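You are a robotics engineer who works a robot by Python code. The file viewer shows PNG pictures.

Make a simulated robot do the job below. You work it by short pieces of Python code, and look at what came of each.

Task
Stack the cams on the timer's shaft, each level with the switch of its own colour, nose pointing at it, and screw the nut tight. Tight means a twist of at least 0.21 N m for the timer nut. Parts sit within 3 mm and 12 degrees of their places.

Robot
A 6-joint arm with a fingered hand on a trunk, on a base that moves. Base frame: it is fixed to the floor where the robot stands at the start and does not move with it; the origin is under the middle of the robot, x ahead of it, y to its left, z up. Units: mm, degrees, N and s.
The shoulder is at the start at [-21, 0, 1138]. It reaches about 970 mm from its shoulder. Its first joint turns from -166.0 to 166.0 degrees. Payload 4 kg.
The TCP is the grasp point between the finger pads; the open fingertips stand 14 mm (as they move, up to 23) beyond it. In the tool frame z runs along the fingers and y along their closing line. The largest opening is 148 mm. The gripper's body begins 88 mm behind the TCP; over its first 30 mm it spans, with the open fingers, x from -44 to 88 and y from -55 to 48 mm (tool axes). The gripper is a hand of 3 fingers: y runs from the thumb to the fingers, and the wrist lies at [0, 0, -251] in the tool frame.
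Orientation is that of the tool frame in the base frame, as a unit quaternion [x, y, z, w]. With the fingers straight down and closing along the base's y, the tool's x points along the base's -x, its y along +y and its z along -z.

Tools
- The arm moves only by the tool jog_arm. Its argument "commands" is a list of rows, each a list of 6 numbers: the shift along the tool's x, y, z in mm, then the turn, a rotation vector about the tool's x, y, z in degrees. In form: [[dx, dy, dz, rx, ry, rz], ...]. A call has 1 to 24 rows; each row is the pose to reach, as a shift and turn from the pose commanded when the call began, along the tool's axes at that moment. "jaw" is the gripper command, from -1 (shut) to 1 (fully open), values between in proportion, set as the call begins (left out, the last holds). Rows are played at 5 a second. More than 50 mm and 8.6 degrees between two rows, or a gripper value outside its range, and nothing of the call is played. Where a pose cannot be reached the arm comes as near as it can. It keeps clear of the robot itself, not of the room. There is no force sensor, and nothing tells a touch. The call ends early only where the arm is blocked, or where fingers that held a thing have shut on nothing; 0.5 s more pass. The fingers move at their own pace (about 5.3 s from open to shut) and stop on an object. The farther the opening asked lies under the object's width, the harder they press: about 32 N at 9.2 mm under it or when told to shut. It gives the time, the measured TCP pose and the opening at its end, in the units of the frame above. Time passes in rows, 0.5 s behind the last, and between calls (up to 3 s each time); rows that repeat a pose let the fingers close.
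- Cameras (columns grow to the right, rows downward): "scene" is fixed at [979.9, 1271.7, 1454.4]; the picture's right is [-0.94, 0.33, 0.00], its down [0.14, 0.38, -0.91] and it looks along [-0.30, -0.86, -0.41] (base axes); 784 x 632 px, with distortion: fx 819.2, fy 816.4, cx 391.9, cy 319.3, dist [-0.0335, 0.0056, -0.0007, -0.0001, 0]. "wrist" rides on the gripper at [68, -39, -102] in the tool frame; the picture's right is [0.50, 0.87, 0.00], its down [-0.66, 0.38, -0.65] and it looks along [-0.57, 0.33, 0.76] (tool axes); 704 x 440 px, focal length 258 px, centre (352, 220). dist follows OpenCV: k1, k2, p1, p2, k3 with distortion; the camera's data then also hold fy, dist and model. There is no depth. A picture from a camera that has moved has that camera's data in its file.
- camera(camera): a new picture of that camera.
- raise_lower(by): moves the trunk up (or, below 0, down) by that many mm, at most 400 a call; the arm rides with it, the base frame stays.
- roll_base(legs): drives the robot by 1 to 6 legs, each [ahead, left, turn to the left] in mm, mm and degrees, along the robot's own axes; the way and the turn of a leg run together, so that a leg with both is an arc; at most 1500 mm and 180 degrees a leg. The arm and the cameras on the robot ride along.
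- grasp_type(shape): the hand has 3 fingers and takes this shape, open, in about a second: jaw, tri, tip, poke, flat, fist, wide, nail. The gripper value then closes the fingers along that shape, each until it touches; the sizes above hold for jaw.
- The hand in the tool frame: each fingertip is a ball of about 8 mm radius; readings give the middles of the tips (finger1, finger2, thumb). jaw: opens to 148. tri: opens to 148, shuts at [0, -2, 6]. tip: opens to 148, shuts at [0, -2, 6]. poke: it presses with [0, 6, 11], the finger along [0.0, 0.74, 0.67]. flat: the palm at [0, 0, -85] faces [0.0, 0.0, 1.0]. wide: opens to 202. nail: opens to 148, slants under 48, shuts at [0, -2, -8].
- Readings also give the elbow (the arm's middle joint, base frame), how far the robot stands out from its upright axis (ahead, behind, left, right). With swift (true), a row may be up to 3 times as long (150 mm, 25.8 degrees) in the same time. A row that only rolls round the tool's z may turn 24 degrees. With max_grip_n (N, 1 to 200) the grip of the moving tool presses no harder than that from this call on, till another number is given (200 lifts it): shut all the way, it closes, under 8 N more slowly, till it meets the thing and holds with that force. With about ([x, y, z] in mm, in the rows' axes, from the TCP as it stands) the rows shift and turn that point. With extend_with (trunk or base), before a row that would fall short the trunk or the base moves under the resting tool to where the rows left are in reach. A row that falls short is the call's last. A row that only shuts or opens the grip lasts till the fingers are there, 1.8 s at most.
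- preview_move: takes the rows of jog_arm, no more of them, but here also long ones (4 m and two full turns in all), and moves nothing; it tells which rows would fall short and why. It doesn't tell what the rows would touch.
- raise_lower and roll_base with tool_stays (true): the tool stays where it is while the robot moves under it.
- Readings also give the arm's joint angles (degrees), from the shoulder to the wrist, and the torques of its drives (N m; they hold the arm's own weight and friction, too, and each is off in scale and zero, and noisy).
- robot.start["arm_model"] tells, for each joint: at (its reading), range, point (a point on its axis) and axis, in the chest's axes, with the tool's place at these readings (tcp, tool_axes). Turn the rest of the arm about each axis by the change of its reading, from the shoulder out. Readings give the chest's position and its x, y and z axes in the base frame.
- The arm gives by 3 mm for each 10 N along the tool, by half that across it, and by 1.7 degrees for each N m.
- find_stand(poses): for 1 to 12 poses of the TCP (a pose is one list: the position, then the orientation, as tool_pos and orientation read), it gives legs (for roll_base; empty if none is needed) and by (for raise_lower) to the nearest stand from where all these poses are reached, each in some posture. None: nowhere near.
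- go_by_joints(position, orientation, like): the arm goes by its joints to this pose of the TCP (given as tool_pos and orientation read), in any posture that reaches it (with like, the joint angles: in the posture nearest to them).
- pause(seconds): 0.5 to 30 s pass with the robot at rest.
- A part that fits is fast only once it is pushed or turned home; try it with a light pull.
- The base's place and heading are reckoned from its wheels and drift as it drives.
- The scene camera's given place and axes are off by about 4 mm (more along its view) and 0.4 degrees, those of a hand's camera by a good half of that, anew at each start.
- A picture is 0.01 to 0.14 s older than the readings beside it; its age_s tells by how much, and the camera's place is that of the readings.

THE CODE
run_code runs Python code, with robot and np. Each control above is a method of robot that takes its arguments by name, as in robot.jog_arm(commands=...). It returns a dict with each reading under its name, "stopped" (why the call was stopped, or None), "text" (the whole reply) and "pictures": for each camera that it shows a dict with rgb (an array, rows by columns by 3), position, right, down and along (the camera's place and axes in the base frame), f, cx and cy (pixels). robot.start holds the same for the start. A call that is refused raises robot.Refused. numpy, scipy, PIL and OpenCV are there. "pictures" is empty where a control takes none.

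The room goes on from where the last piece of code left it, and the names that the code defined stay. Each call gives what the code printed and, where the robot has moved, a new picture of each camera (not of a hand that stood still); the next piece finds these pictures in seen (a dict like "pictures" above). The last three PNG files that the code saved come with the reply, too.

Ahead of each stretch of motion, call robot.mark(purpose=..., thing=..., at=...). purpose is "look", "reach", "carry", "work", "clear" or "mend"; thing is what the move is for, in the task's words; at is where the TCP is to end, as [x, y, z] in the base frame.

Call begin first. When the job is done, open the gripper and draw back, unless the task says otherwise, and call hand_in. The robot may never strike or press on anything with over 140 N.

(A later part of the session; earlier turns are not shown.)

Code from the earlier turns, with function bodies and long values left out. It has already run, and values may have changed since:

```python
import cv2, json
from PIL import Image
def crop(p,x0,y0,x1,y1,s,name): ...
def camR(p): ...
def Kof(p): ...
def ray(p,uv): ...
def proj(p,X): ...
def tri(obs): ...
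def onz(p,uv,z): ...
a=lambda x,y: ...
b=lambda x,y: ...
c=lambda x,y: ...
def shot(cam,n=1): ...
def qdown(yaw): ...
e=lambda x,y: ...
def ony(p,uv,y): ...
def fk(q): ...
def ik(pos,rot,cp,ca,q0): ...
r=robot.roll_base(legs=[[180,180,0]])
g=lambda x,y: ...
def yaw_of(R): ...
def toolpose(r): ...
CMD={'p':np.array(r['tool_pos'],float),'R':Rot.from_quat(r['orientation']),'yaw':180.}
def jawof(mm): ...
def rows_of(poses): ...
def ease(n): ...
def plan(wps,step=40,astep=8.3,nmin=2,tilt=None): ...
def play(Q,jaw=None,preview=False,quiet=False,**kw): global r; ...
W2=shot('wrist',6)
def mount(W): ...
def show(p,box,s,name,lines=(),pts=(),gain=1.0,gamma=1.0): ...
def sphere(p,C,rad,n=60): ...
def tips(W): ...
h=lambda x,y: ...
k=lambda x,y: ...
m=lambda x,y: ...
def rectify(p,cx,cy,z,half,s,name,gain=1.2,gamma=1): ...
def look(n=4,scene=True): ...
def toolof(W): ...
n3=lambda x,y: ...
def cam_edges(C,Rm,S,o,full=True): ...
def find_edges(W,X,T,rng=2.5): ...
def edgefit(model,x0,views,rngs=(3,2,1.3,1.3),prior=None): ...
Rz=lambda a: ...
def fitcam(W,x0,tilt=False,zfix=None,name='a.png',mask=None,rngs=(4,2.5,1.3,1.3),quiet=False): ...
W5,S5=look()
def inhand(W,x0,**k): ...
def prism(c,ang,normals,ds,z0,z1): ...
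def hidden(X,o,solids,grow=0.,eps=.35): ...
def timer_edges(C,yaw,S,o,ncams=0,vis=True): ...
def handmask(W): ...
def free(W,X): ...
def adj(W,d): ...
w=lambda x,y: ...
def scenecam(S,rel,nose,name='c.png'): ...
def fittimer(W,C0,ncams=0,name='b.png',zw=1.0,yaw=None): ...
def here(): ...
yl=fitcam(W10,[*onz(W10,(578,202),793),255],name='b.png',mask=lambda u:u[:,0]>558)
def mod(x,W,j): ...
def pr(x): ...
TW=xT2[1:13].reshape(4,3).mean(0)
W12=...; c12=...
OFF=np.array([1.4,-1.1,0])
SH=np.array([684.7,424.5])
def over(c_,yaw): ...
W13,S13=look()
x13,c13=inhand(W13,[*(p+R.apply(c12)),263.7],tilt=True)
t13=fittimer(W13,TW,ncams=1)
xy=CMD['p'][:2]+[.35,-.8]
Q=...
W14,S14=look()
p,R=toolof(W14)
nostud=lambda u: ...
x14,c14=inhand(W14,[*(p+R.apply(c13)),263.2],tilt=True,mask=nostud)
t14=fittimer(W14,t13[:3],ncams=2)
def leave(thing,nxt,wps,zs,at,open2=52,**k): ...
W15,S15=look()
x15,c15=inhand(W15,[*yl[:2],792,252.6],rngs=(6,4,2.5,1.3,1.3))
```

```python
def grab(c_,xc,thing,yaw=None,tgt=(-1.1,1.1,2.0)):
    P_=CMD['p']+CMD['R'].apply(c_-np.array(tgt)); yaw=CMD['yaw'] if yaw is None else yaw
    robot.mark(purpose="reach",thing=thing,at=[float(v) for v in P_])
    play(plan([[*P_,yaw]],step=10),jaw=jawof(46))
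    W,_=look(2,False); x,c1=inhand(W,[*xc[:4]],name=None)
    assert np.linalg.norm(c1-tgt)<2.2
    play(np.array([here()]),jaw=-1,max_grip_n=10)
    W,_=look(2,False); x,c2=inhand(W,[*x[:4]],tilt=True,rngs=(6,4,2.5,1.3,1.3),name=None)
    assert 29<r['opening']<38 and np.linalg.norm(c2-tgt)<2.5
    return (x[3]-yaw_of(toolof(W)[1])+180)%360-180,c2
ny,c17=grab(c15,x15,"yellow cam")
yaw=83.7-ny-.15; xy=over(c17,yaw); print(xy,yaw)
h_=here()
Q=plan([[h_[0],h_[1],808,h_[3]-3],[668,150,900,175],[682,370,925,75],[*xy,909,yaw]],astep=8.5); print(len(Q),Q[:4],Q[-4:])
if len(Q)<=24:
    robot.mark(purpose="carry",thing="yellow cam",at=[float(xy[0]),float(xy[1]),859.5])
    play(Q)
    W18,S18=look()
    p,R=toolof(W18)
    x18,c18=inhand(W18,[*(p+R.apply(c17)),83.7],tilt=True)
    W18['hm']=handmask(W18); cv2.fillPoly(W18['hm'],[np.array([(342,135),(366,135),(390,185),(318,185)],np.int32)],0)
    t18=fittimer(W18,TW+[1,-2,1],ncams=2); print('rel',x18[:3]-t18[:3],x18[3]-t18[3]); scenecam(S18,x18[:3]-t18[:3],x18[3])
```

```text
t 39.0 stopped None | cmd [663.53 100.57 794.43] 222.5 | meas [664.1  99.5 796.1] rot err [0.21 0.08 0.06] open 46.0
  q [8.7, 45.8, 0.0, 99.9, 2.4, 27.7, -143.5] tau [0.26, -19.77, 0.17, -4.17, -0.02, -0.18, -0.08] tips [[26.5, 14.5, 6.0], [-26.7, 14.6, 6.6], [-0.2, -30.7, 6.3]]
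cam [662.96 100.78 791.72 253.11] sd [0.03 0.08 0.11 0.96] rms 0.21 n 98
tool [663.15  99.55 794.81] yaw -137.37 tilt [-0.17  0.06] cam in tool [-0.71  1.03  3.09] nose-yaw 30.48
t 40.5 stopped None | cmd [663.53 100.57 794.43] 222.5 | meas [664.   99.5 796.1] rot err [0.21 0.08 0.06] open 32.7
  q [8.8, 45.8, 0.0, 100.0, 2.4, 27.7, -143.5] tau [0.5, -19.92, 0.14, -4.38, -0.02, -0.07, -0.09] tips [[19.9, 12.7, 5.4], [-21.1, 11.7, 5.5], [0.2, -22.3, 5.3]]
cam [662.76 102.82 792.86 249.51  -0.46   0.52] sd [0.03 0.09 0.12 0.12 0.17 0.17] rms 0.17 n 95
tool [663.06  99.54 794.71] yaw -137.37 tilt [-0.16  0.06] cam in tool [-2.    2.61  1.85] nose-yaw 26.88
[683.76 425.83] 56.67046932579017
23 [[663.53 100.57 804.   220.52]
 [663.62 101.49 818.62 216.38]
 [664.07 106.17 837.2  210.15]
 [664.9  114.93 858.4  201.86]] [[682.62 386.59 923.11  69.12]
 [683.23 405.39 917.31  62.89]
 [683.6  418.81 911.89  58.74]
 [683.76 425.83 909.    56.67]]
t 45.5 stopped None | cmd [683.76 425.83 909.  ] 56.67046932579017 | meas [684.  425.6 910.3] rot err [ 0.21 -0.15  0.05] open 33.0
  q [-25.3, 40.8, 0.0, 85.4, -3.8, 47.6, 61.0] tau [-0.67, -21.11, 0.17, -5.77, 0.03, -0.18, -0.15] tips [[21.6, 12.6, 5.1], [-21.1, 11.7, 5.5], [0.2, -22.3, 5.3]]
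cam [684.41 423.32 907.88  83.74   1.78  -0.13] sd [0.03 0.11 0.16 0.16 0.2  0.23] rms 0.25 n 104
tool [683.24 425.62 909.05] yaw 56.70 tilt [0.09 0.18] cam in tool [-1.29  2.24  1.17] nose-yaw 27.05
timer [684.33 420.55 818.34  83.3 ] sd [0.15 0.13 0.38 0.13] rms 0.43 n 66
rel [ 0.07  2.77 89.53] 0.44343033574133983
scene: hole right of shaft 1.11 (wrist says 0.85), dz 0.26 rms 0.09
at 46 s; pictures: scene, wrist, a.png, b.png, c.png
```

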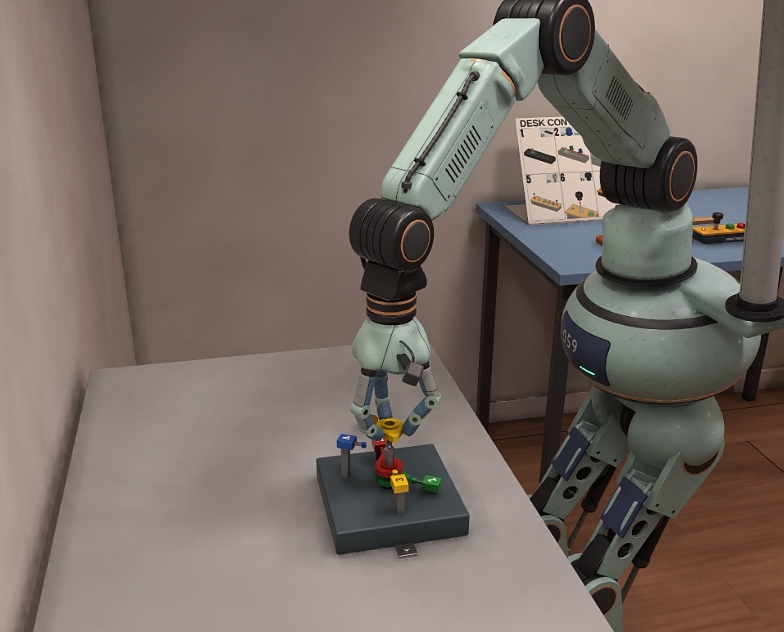

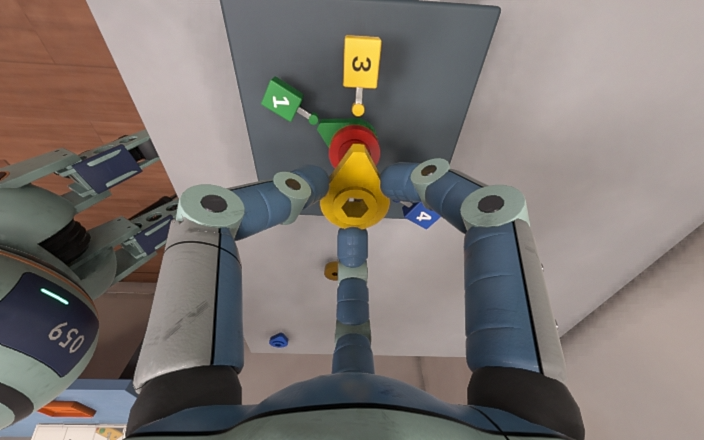

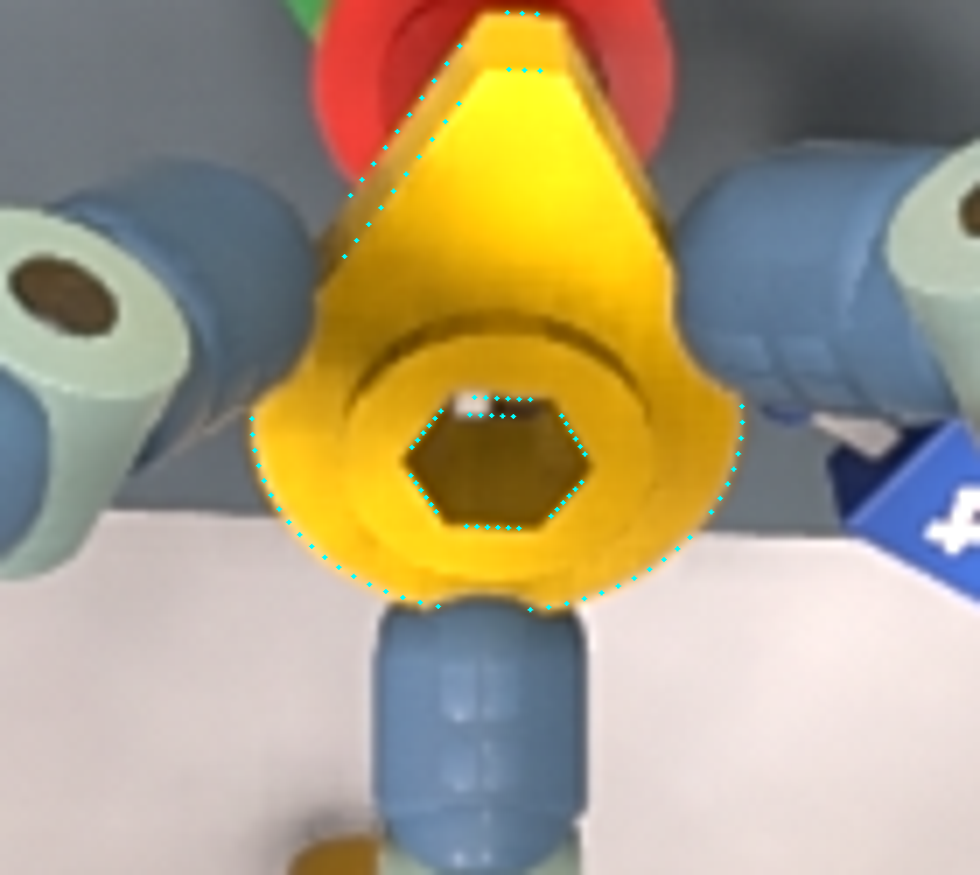

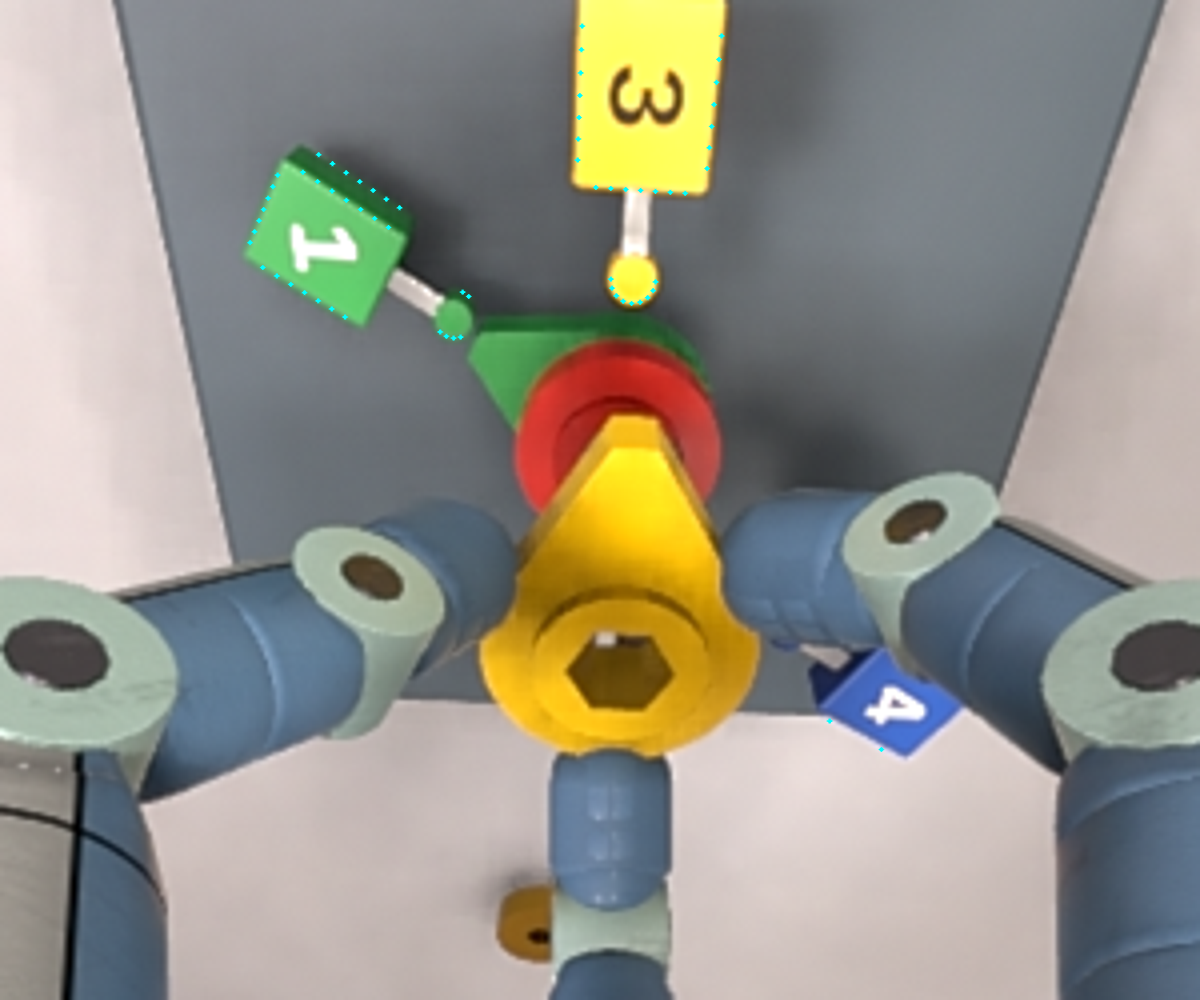

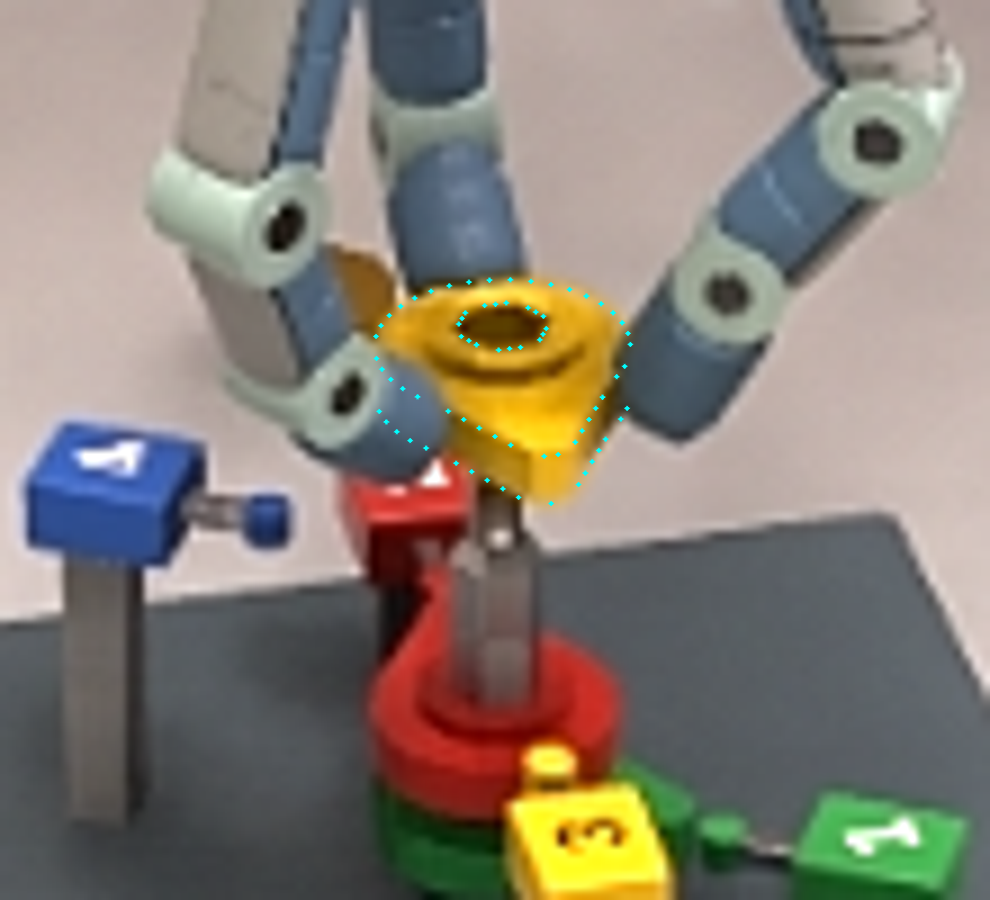

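```python
xy=CMD['p'][:2]+[.15,-2.4]; yaw=CMD['yaw']-.1
Q=np.array([[*xy,z,yaw] for z in (905,898,892,887.5,884,880.5,875,868,863,860.5)])
play(Q)
W19,S19=look()
p,R=toolof(W19)
nostud=lambda u:~((np.abs(u[:,0]-355)<18)&(u[:,1]>190))
x19,c19=inhand(W19,[*(p+R.apply(c18)),83.7],tilt=True,mask=nostud)
W19['hm']=W18['hm']
t19=fittimer(W19,t18[:3],ncams=3); print('rel',x19[:3]-t19[:3],x19[3]-t19[3]); show(S19,(330,410,450,520),9,'c.png',gain=1.4)
```

```text
t 47.8 stopped None | cmd [683.91 423.43 860.5 ] 56.57046932579017 | meas [684.3 422.5 862.9] rot err [ 0.21 -0.15  0.15] open 33.3
  q [-24.8, 45.4, 0.0, 85.6, -4.0, 42.7, 60.8] tau [-0.88, -20.62, 0.14, -5.21, -0.08, -0.09, -0.05] tips [[21.6, 12.6, 5.1], [-20.4, 11.8, 4.3], [0.2, -22.3, 5.3]]
cam [685.01 420.1  859.96  83.88   1.2    0.47] sd [0.02 0.05 0.07 0.07 0.09 0.1 ] rms 0.08 n 51
tool [683.81 422.5  861.01] yaw 56.72 tilt [0.18 0.28] cam in tool [-1.35  2.32  1.04] nose-yaw 27.17
timer [684.5  419.82 816.49  83.68] sd [0.06 0.08 0.11 0.05] rms 0.40 n 85
rel [ 0.52  0.28 43.48] 0.20515421524748945
at 48 s; pictures: scene, wrist, a.png, b.png, c.png
```

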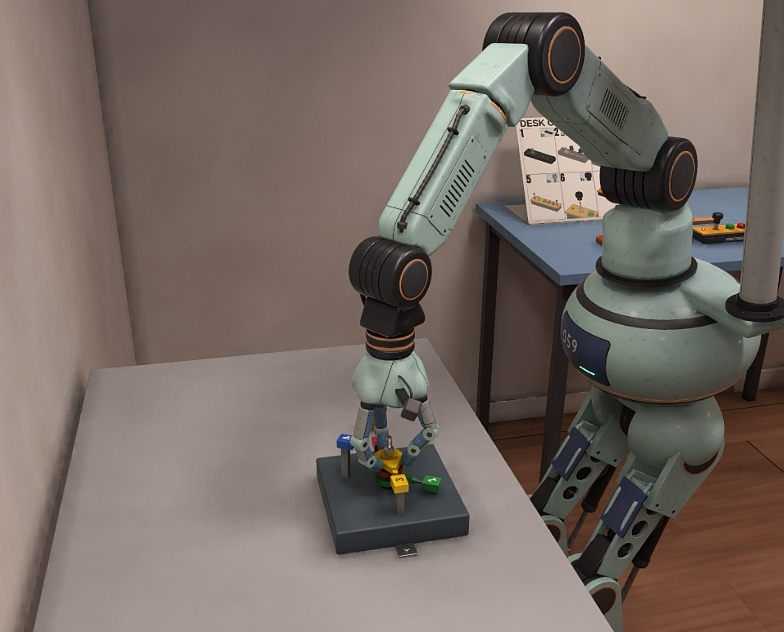

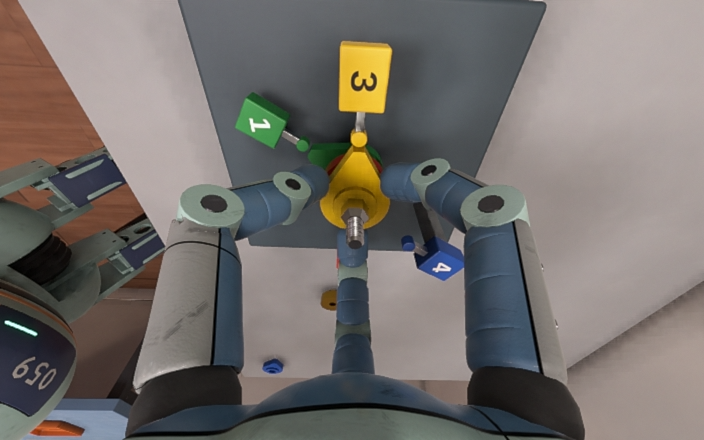

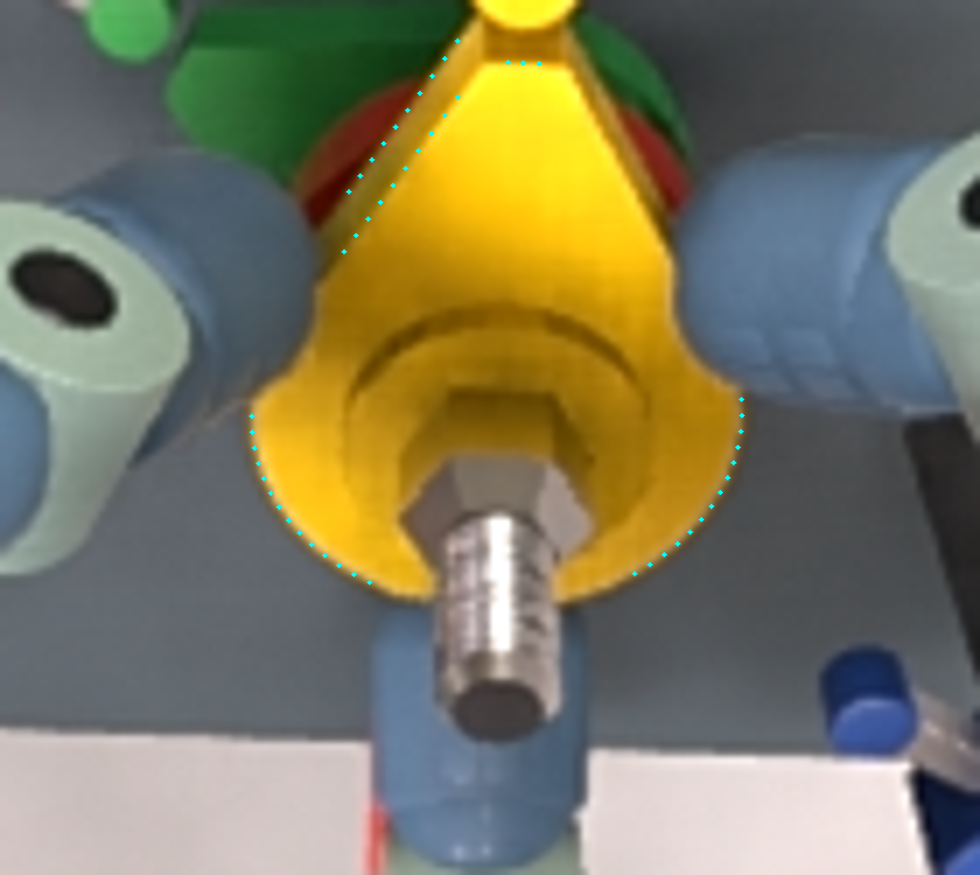

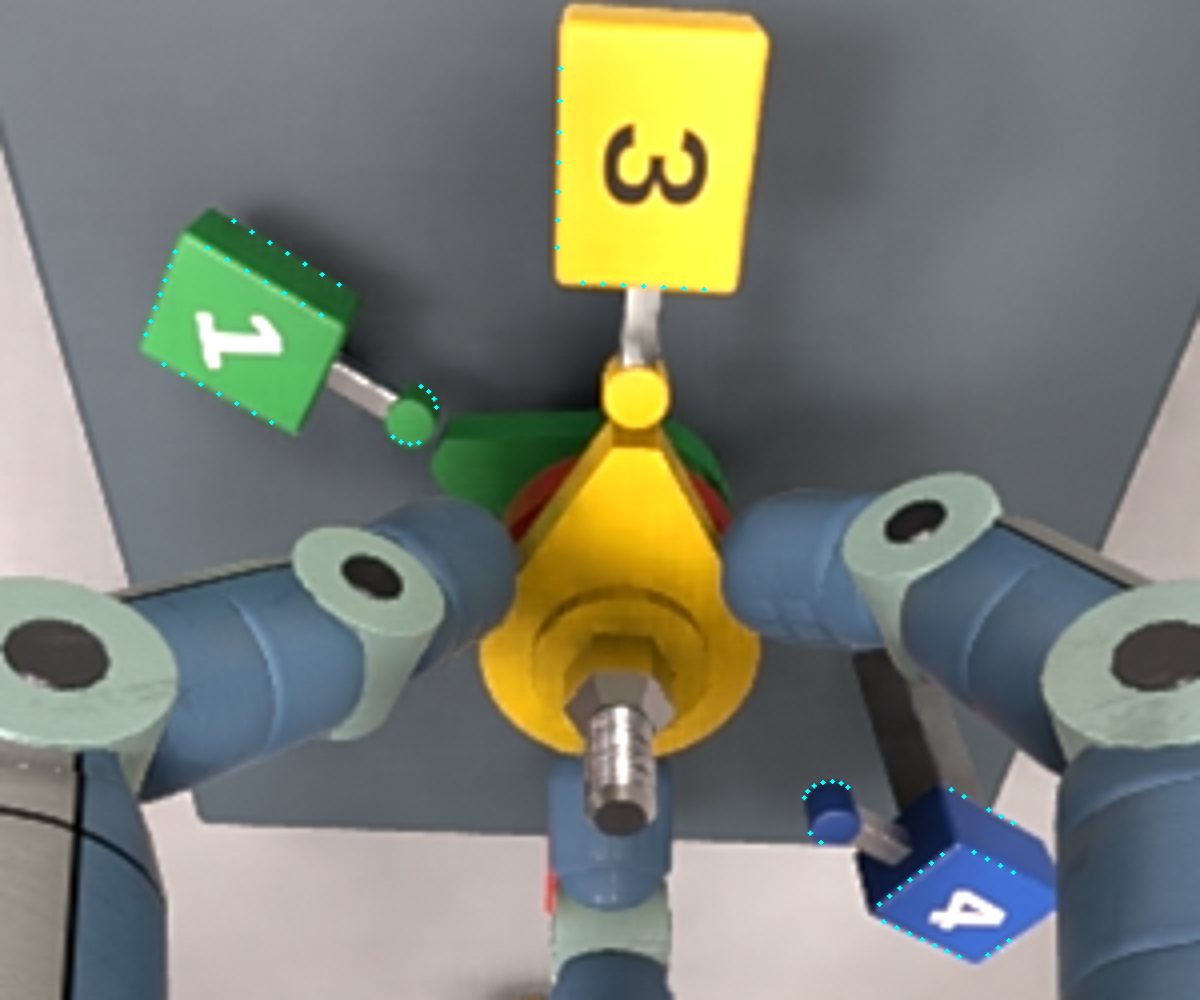

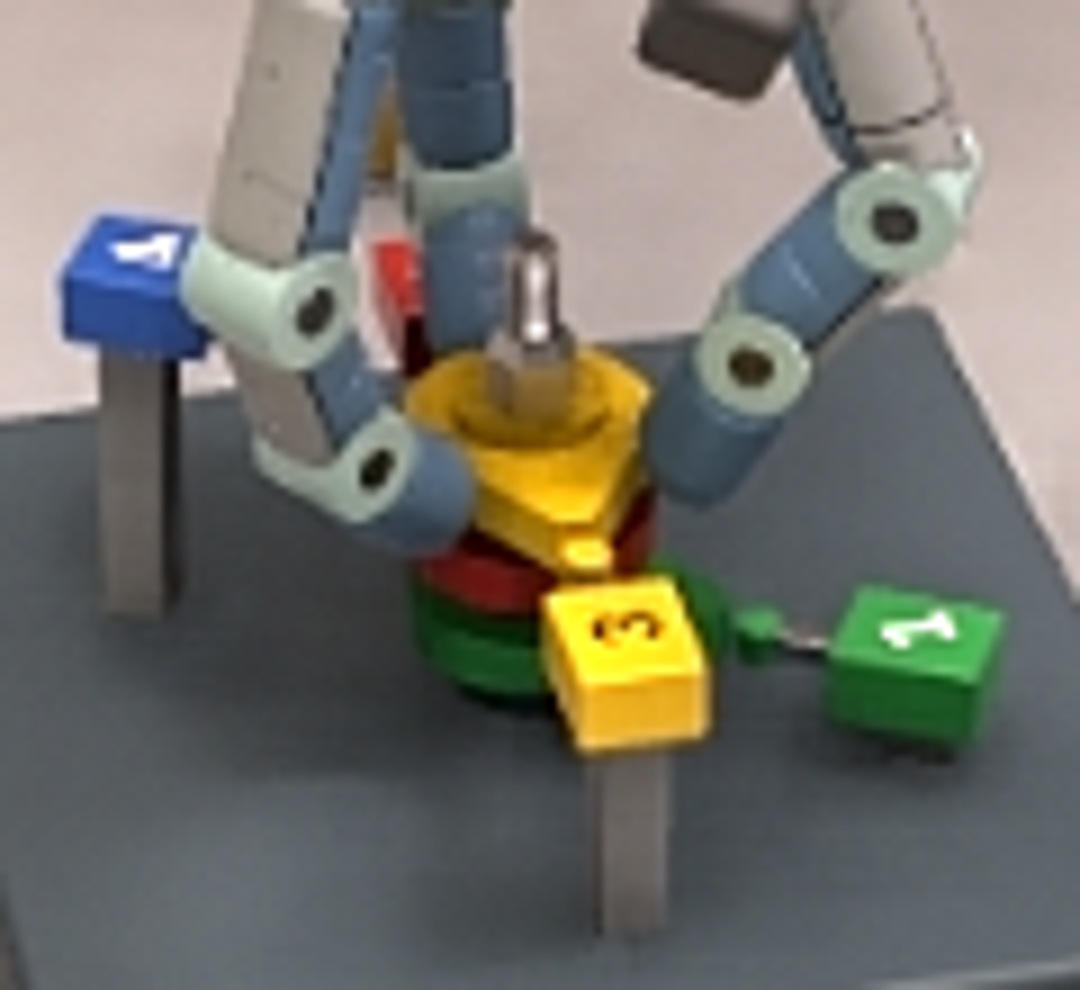

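```python
bl=fitcam(W2,[*onz(W2,(108.7,190.6),792.2),68],name=None,mask=lambda u:u[:,0]<136,zfix=792.2)
B=bl[:2]+toolof(W2)[1].apply(OFF)[:2]+[.4,1]; print(B, proj(S19,[519.4,14.7,795.8]))
leave("yellow cam","blue cam",[[650,335,932,80],[533,48,880,150],[*B,817,bl[3]+90]],(867,880,897),[float(B[0]),float(B[1]),793])
W20,S20=look()
show(S20,(330,410,450,520),9,'c.png',gain=1.4)
x20,c20=inhand(W20,[*bl[:2],792,bl[3]],rngs=(6,4,2.5,1.3,1.3))
```

```text
cam [519.68  11.93 792.2   67.26] sd [0.02 0.02 0.   0.46] rms 0.14 n 123
[518.31  13.15] [[400.18 350.01]]
t 48.9 stopped None | cmd [683.91 423.43 860.5 ] 56.57046932579017 | meas [684.1 422.4 862.4] rot err [ 0.21 -0.15  0.25] open 48.3
  q [-24.8, 45.4, 0.0, 85.6, -4.0, 42.7, 60.8] tau [-0.96, -21.17, 0.11, -5.79, -0.01, -0.07, -0.08] tips [[26.1, 16.0, 5.7], [-26.6, 16.2, 4.1], [0.4, -31.2, 5.2]]
19 [[683.91 423.43 897.    56.57]
 [682.26 419.06 923.67  57.75]
 [673.56 396.19 928.43  63.88]
 [661.78 365.41 931.11  72.06]]
t 53.2 stopped None | cmd [518.31  13.15 817.  ] 157.2629092174349 | meas [519.6  11.7 817.7] rot err [ 0.47  0.02 -0.22] open 52.9
  q [24.5, 35.1, 0.0, 124.1, 12.0, 15.0, -103.2] tau [0.6, -16.19, 0.25, -3.08, -0.12, -0.13, -0.07] tips [[28.6, 17.4, 5.8], [-28.8, 16.4, 6.5], [0.3, -33.5, 5.1]]
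cam [520.19  12.04 791.21  67.16] sd [0.03 0.01 0.05 0.11] rms 0.09 n 118
tool [518.26  11.74 817.34] yaw 157.10 tilt [-0.09  0.36] cam in tool [-1.76  0.9  26.13] nose-yaw -89.94
at 53 s; pictures: scene, wrist, c.png, a.png
```

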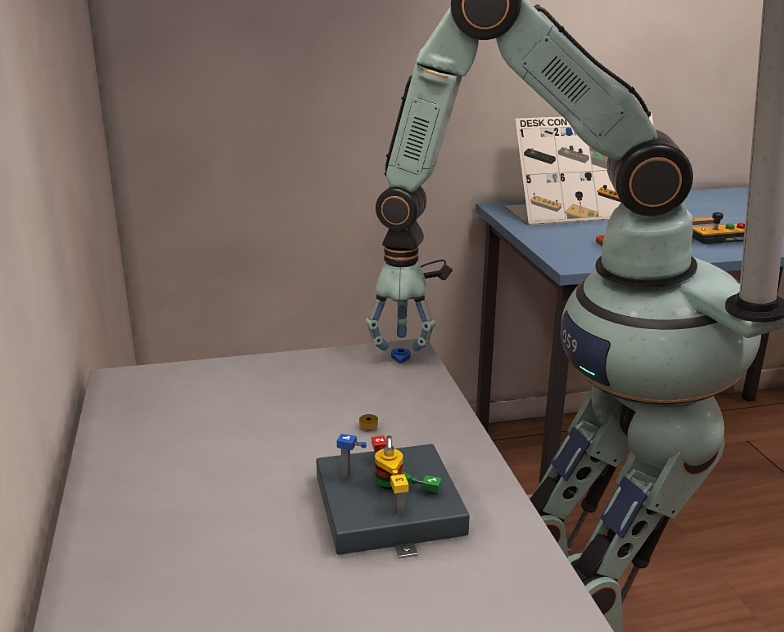

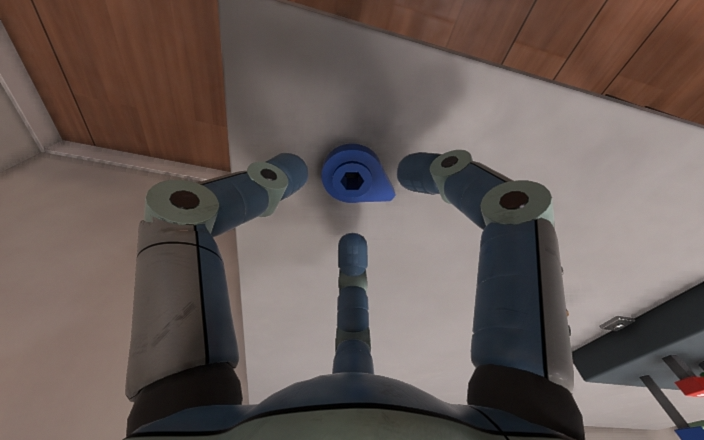

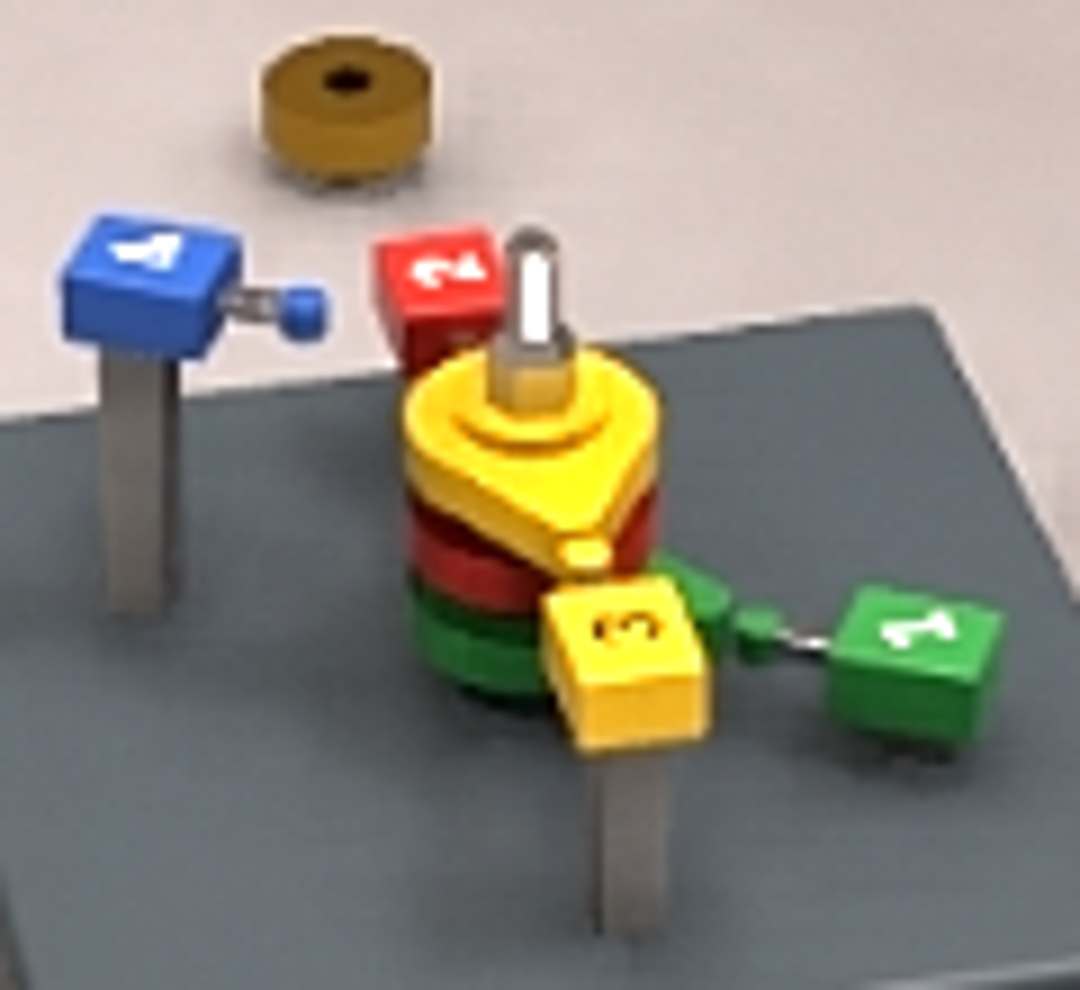

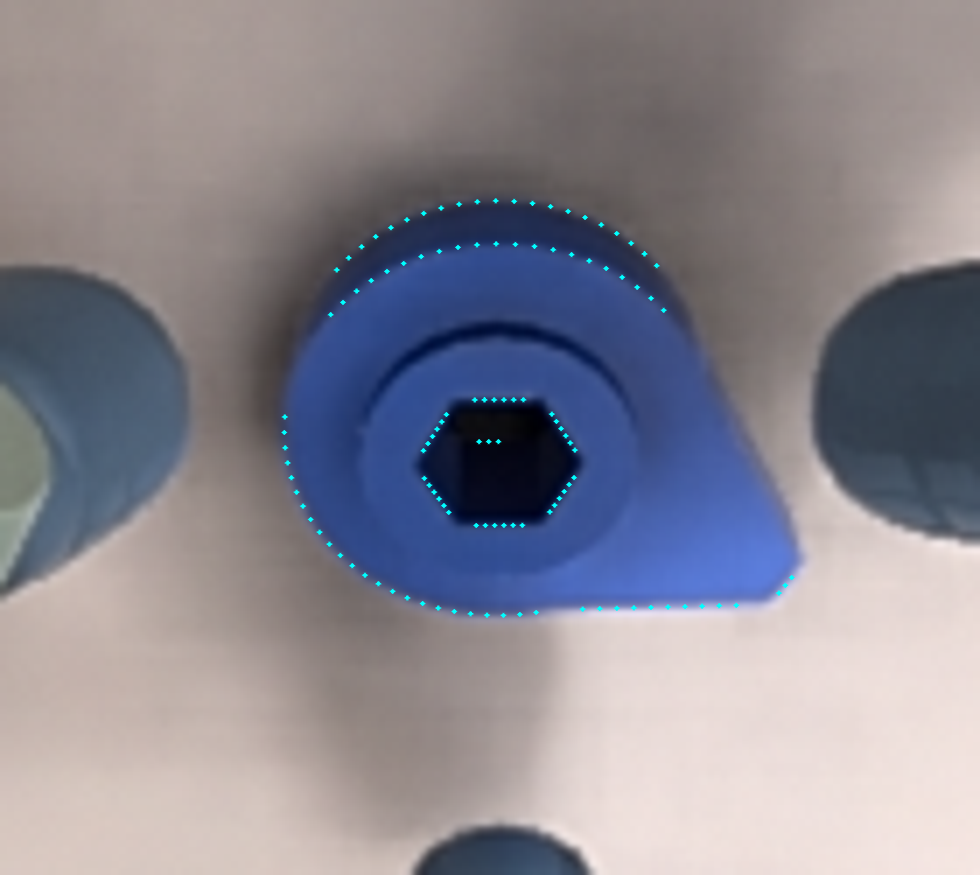

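```python
SH=np.array([684.7,422.8])
ny,c21=grab(c20,x20,"blue cam",tgt=(-1.4,1.3,2.6))
yaw=(323.7-ny-.15)%360; xy=over(c21,yaw); print(xy,yaw)
h_=here()
Q=plan([[h_[0],h_[1],810,h_[3]-1],[548,88,900,132],[662,367,925,yaw+12],[*xy,909,yaw]]); print(len(Q),Q[:4],Q[-4:])
if len(Q)<=24:
    robot.mark(purpose="carry",thing="blue cam",at=[float(xy[0]),float(xy[1]),874])
    play(Q)
    W22,S22=look()
    p,R=toolof(W22)
    x22,c22=inhand(W22,[*(p+R.apply(c21)),323.7],tilt=True)
    W22['hm']=handmask(W22); cv2.fillPoly(W22['hm'],[np.array([(380,180),(410,222),(398,232),(350,232)],np.int32)],0)
    t22=fittimer(W22,TW+[1,-3,0.5],ncams=3); print('rel',x22[:3]-t22[:3],x22[3]-t22[3]); scenecam(S22,x22[:3]-t22[:3],x22[3])
```

```text
t 54.3 stopped None | cmd [518.48  12.64 793.47] 157.2629092174349 | meas [518.   11.5 794.3] rot err [ 0.11 -0.02 -0.33] open 45.2
  q [24.4, 38.6, 0.0, 123.2, 14.3, 12.4, -105.3] tau [0.72, -15.86, 0.16, -2.96, -0.08, -0.13, -0.07] tips [[27.8, 15.6, 6.8], [-26.2, 17.0, 6.2], [0.1, -31.2, 6.3]]
cam [520.05  12.51 792.84  67.61] sd [0.05 0.01 0.08 0.18] rms 0.16 n 118
tool [518.11  12.34 795.76] yaw 157.00 tilt [-0.07  0.32] cam in tool [-1.73  0.9   2.92] nose-yaw -89.39
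t 55.7 stopped None | cmd [518.48  12.64 793.47] 157.2629092174349 | meas [518.1  11.6 794. ] rot err [ 0.22 -0.05 -0.33] open 30.7
  q [24.4, 38.7, 0.0, 123.2, 14.5, 12.4, -105.5] tau [1.01, -16.16, 0.25, -2.76, -0.12, -0.14, -0.05] tips [[19.9, 11.7, 5.9], [-21.1, 11.8, 6.5], [-0.2, -23.4, 5.7]]
cam [521.13  12.99 793.41  70.95  -0.26  -0.42] sd [0.1  0.03 0.15 0.35 0.2  0.21] rms 0.22 n 104
tool [518.09  12.39 795.35] yaw 156.97 tilt [-0.08  0.37] cam in tool [-2.58  1.73  1.94] nose-yaw -86.02
[684.98 424.1 ] 49.56980133357797
17 [[518.48  12.64 803.33 156.81]
 [519.51  15.27 822.65 154.73]
 [524.8   28.88 848.26 149.94]
 [534.36  53.36 877.54 142.33]] [[663.85 371.57 924.88  60.56]
 [674.68 398.43 919.42  54.76]
 [681.59 415.62 912.68  51.24]
 [684.98 424.1  909.    49.57]]
t 59.6 stopped None | cmd [684.98 424.1  909.  ] 49.56980133357797 | meas [685.1 421.4 910.6] rot err [ 0.15 -0.06  0.23] open 31.4
  q [-25.1, 40.8, 0.0, 85.2, -3.9, 47.8, 67.6] tau [-1.59, -20.89, 0.23, -5.86, 0.08, -0.14, -0.04] tips [[18.2, 11.0, 6.1], [-21.9, 12.0, 6.0], [-0.2, -23.4, 5.7]]
cam [683.61 419.77 908.49 321.84   0.56   0.01] sd [0.04 0.11 0.16 0.35 0.19 0.2 ] rms 0.22 n 97
tool [684.21 423.55 910.4 ] yaw 49.81 tilt [0.11 0.13] cam in tool [-3.28  1.98  1.9 ] nose-yaw -87.97
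timer [682.85 420.31 819.15  83.28] sd [0.17 0.13 0.42 0.13] rms 0.43 n 63
rel [ 0.76 -0.53 89.34] 238.5638122805922
scene: hole right of shaft -0.10 (wrist says -0.89), dz 0.21 rms 0.15
at 60 s; pictures: scene, wrist, a.png, b.png, c.png
```

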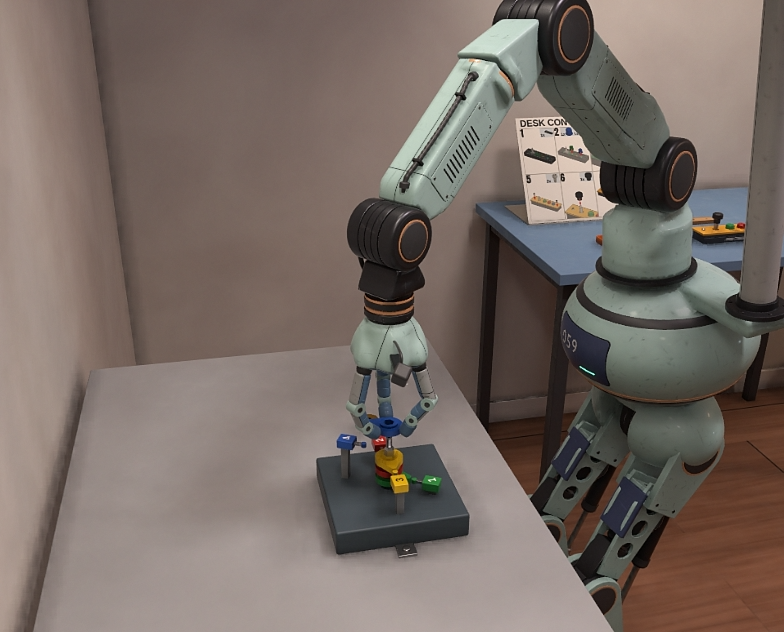

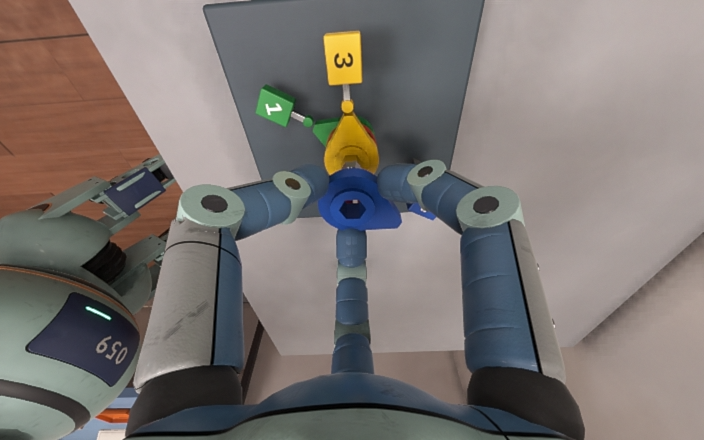

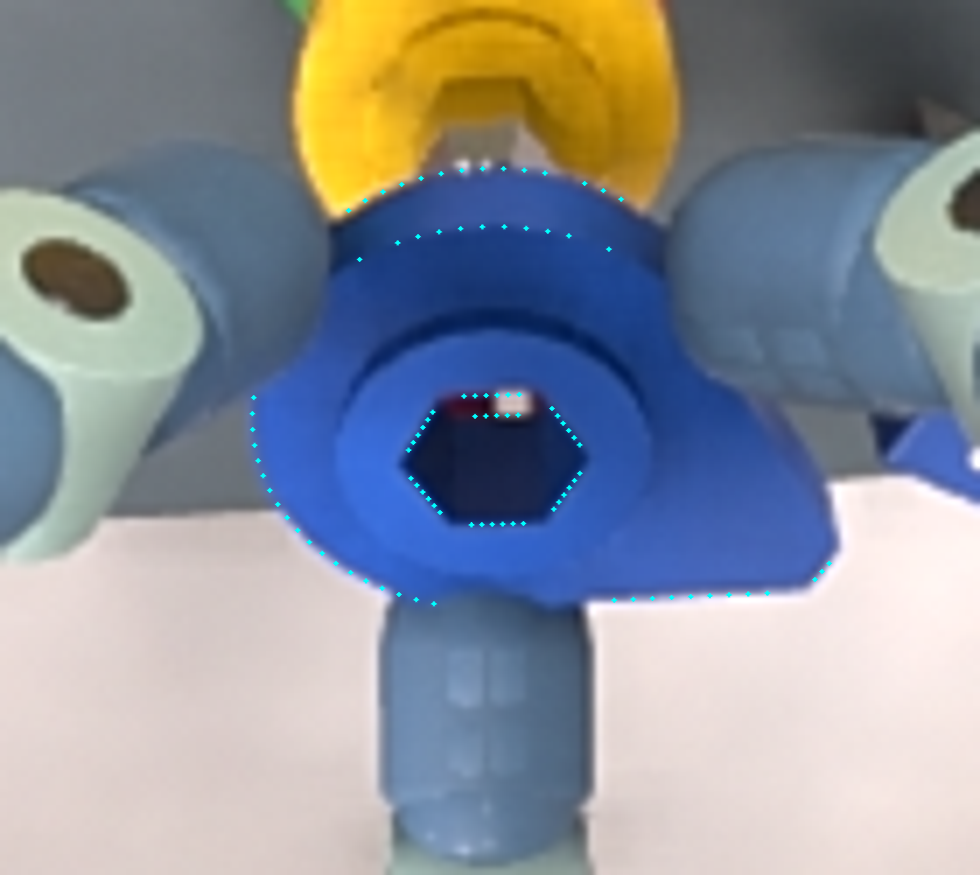

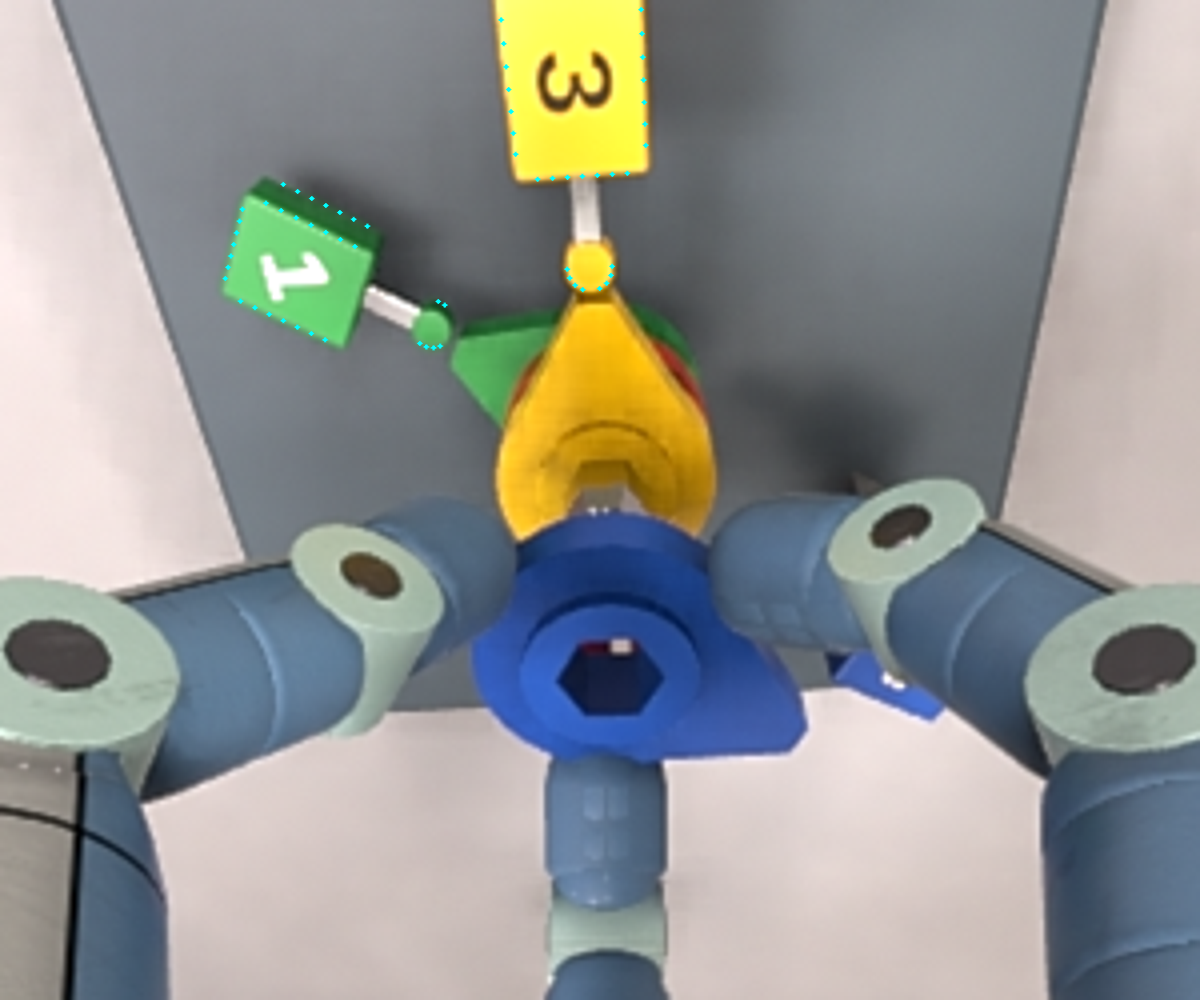

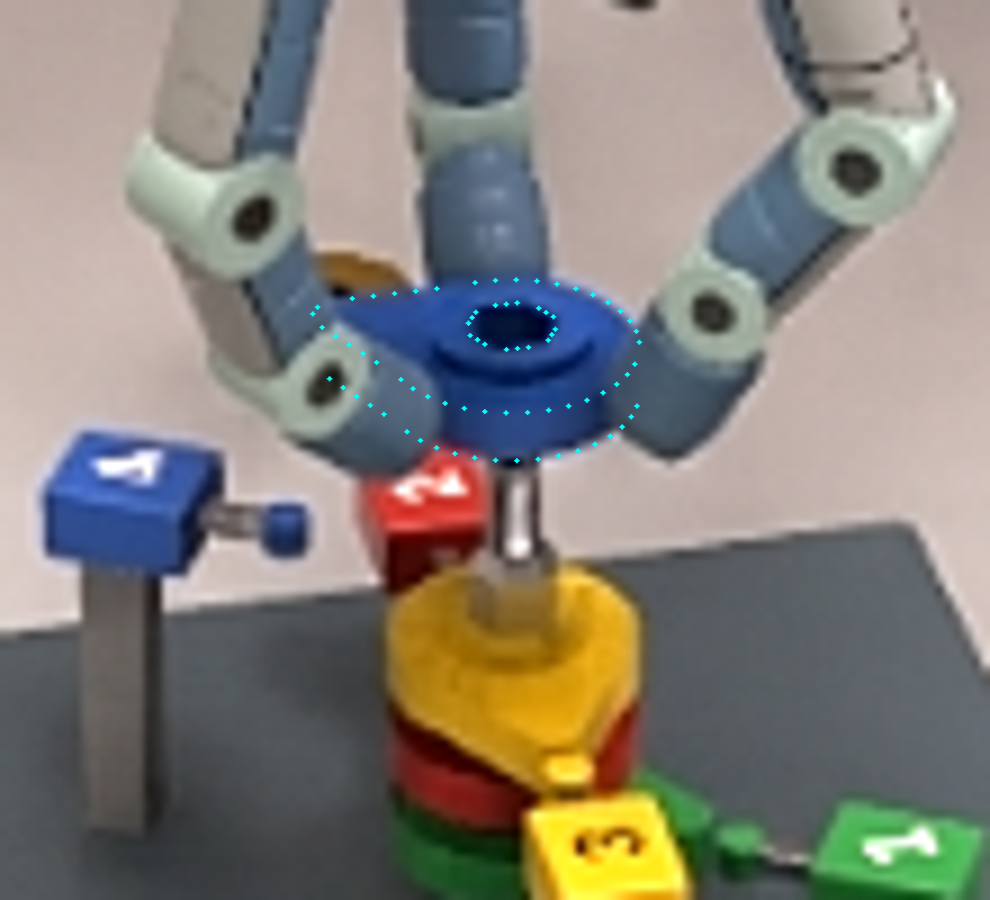

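```python
xy=CMD['p'][:2]+[-.25,.6]; yaw=CMD['yaw']+1.7
Q=np.array([[*xy,z,yaw] for z in (904,897,891,887,883.5,880,876.5,874.2)])
play(Q)
W23,S23=look()
p,R=toolof(W23)
nostud=lambda u:~((np.abs(u[:,0]-352)<12)&(u[:,1]>200))
x23,c23=inhand(W23,[*(p+R.apply(c22)),323.7],tilt=True,mask=nostud)
W23['hm']=W22['hm']
t23=fittimer(W23,t22[:3]-[0,0,1],ncams=4,name=None); print('rel',x23[:3]-t23[:3],x23[3]-t23[3]); show(S23,(330,410,450,520),9,'c.png',gain=1.4)
# the nut, from the earlier wrist pictures
ims=[]
for W in (W2,W5,W12,W15):
    u=proj(W,[650,223,793])[0]; show(W,(u[0]-30,u[1]-32,u[0]+30,u[1]+24),9,'t.png',gain=1.3); ims.append(np.array(Image.open('t.png'))); print(u)
Image.fromarray(np.vstack([np.hstack(ims[:2]),np.hstack(ims[2:])])).save('b.png')
import os; os.remove('t.png')
```

```text
t 61.6 stopped None | cmd [684.73 424.7  874.2 ] 51.26980133357797 | meas [684.9 423.  876.1] rot err [ 0.05 -0.1   0.02] open 31.4
  q [-25.0, 44.2, 0.0, 85.3, -4.1, 44.4, 66.5] tau [-0.7, -20.37, 0.05, -5.44, 0.15, -0.34, -0.14] tips [[20.1, 11.4, 6.3], [-20.9, 12.1, 5.5], [0.3, -22.0, 6.0]]
cam [684.15 420.2  874.19 325.26   0.19  -0.17] sd [0.04 0.08 0.13 0.2  0.18 0.18] rms 0.15 n 68
tool [684.43 423.69 875.34] yaw 51.19 tilt [0.09 0.11] cam in tool [-2.89  1.97  1.15] nose-yaw -85.93
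timer [683.84 419.88 817.69  83.73] sd [0.07 0.08 0.12 0.07] rms 0.36 n 75
rel [ 0.31  0.32 56.49] 241.53067634576644
[432.24 259.31]
[573.19 292.31]
[578.87 326.6 ]
[411.34 295.63]
at 62 s; pictures: scene, wrist, a.png, c.png, b.png
```

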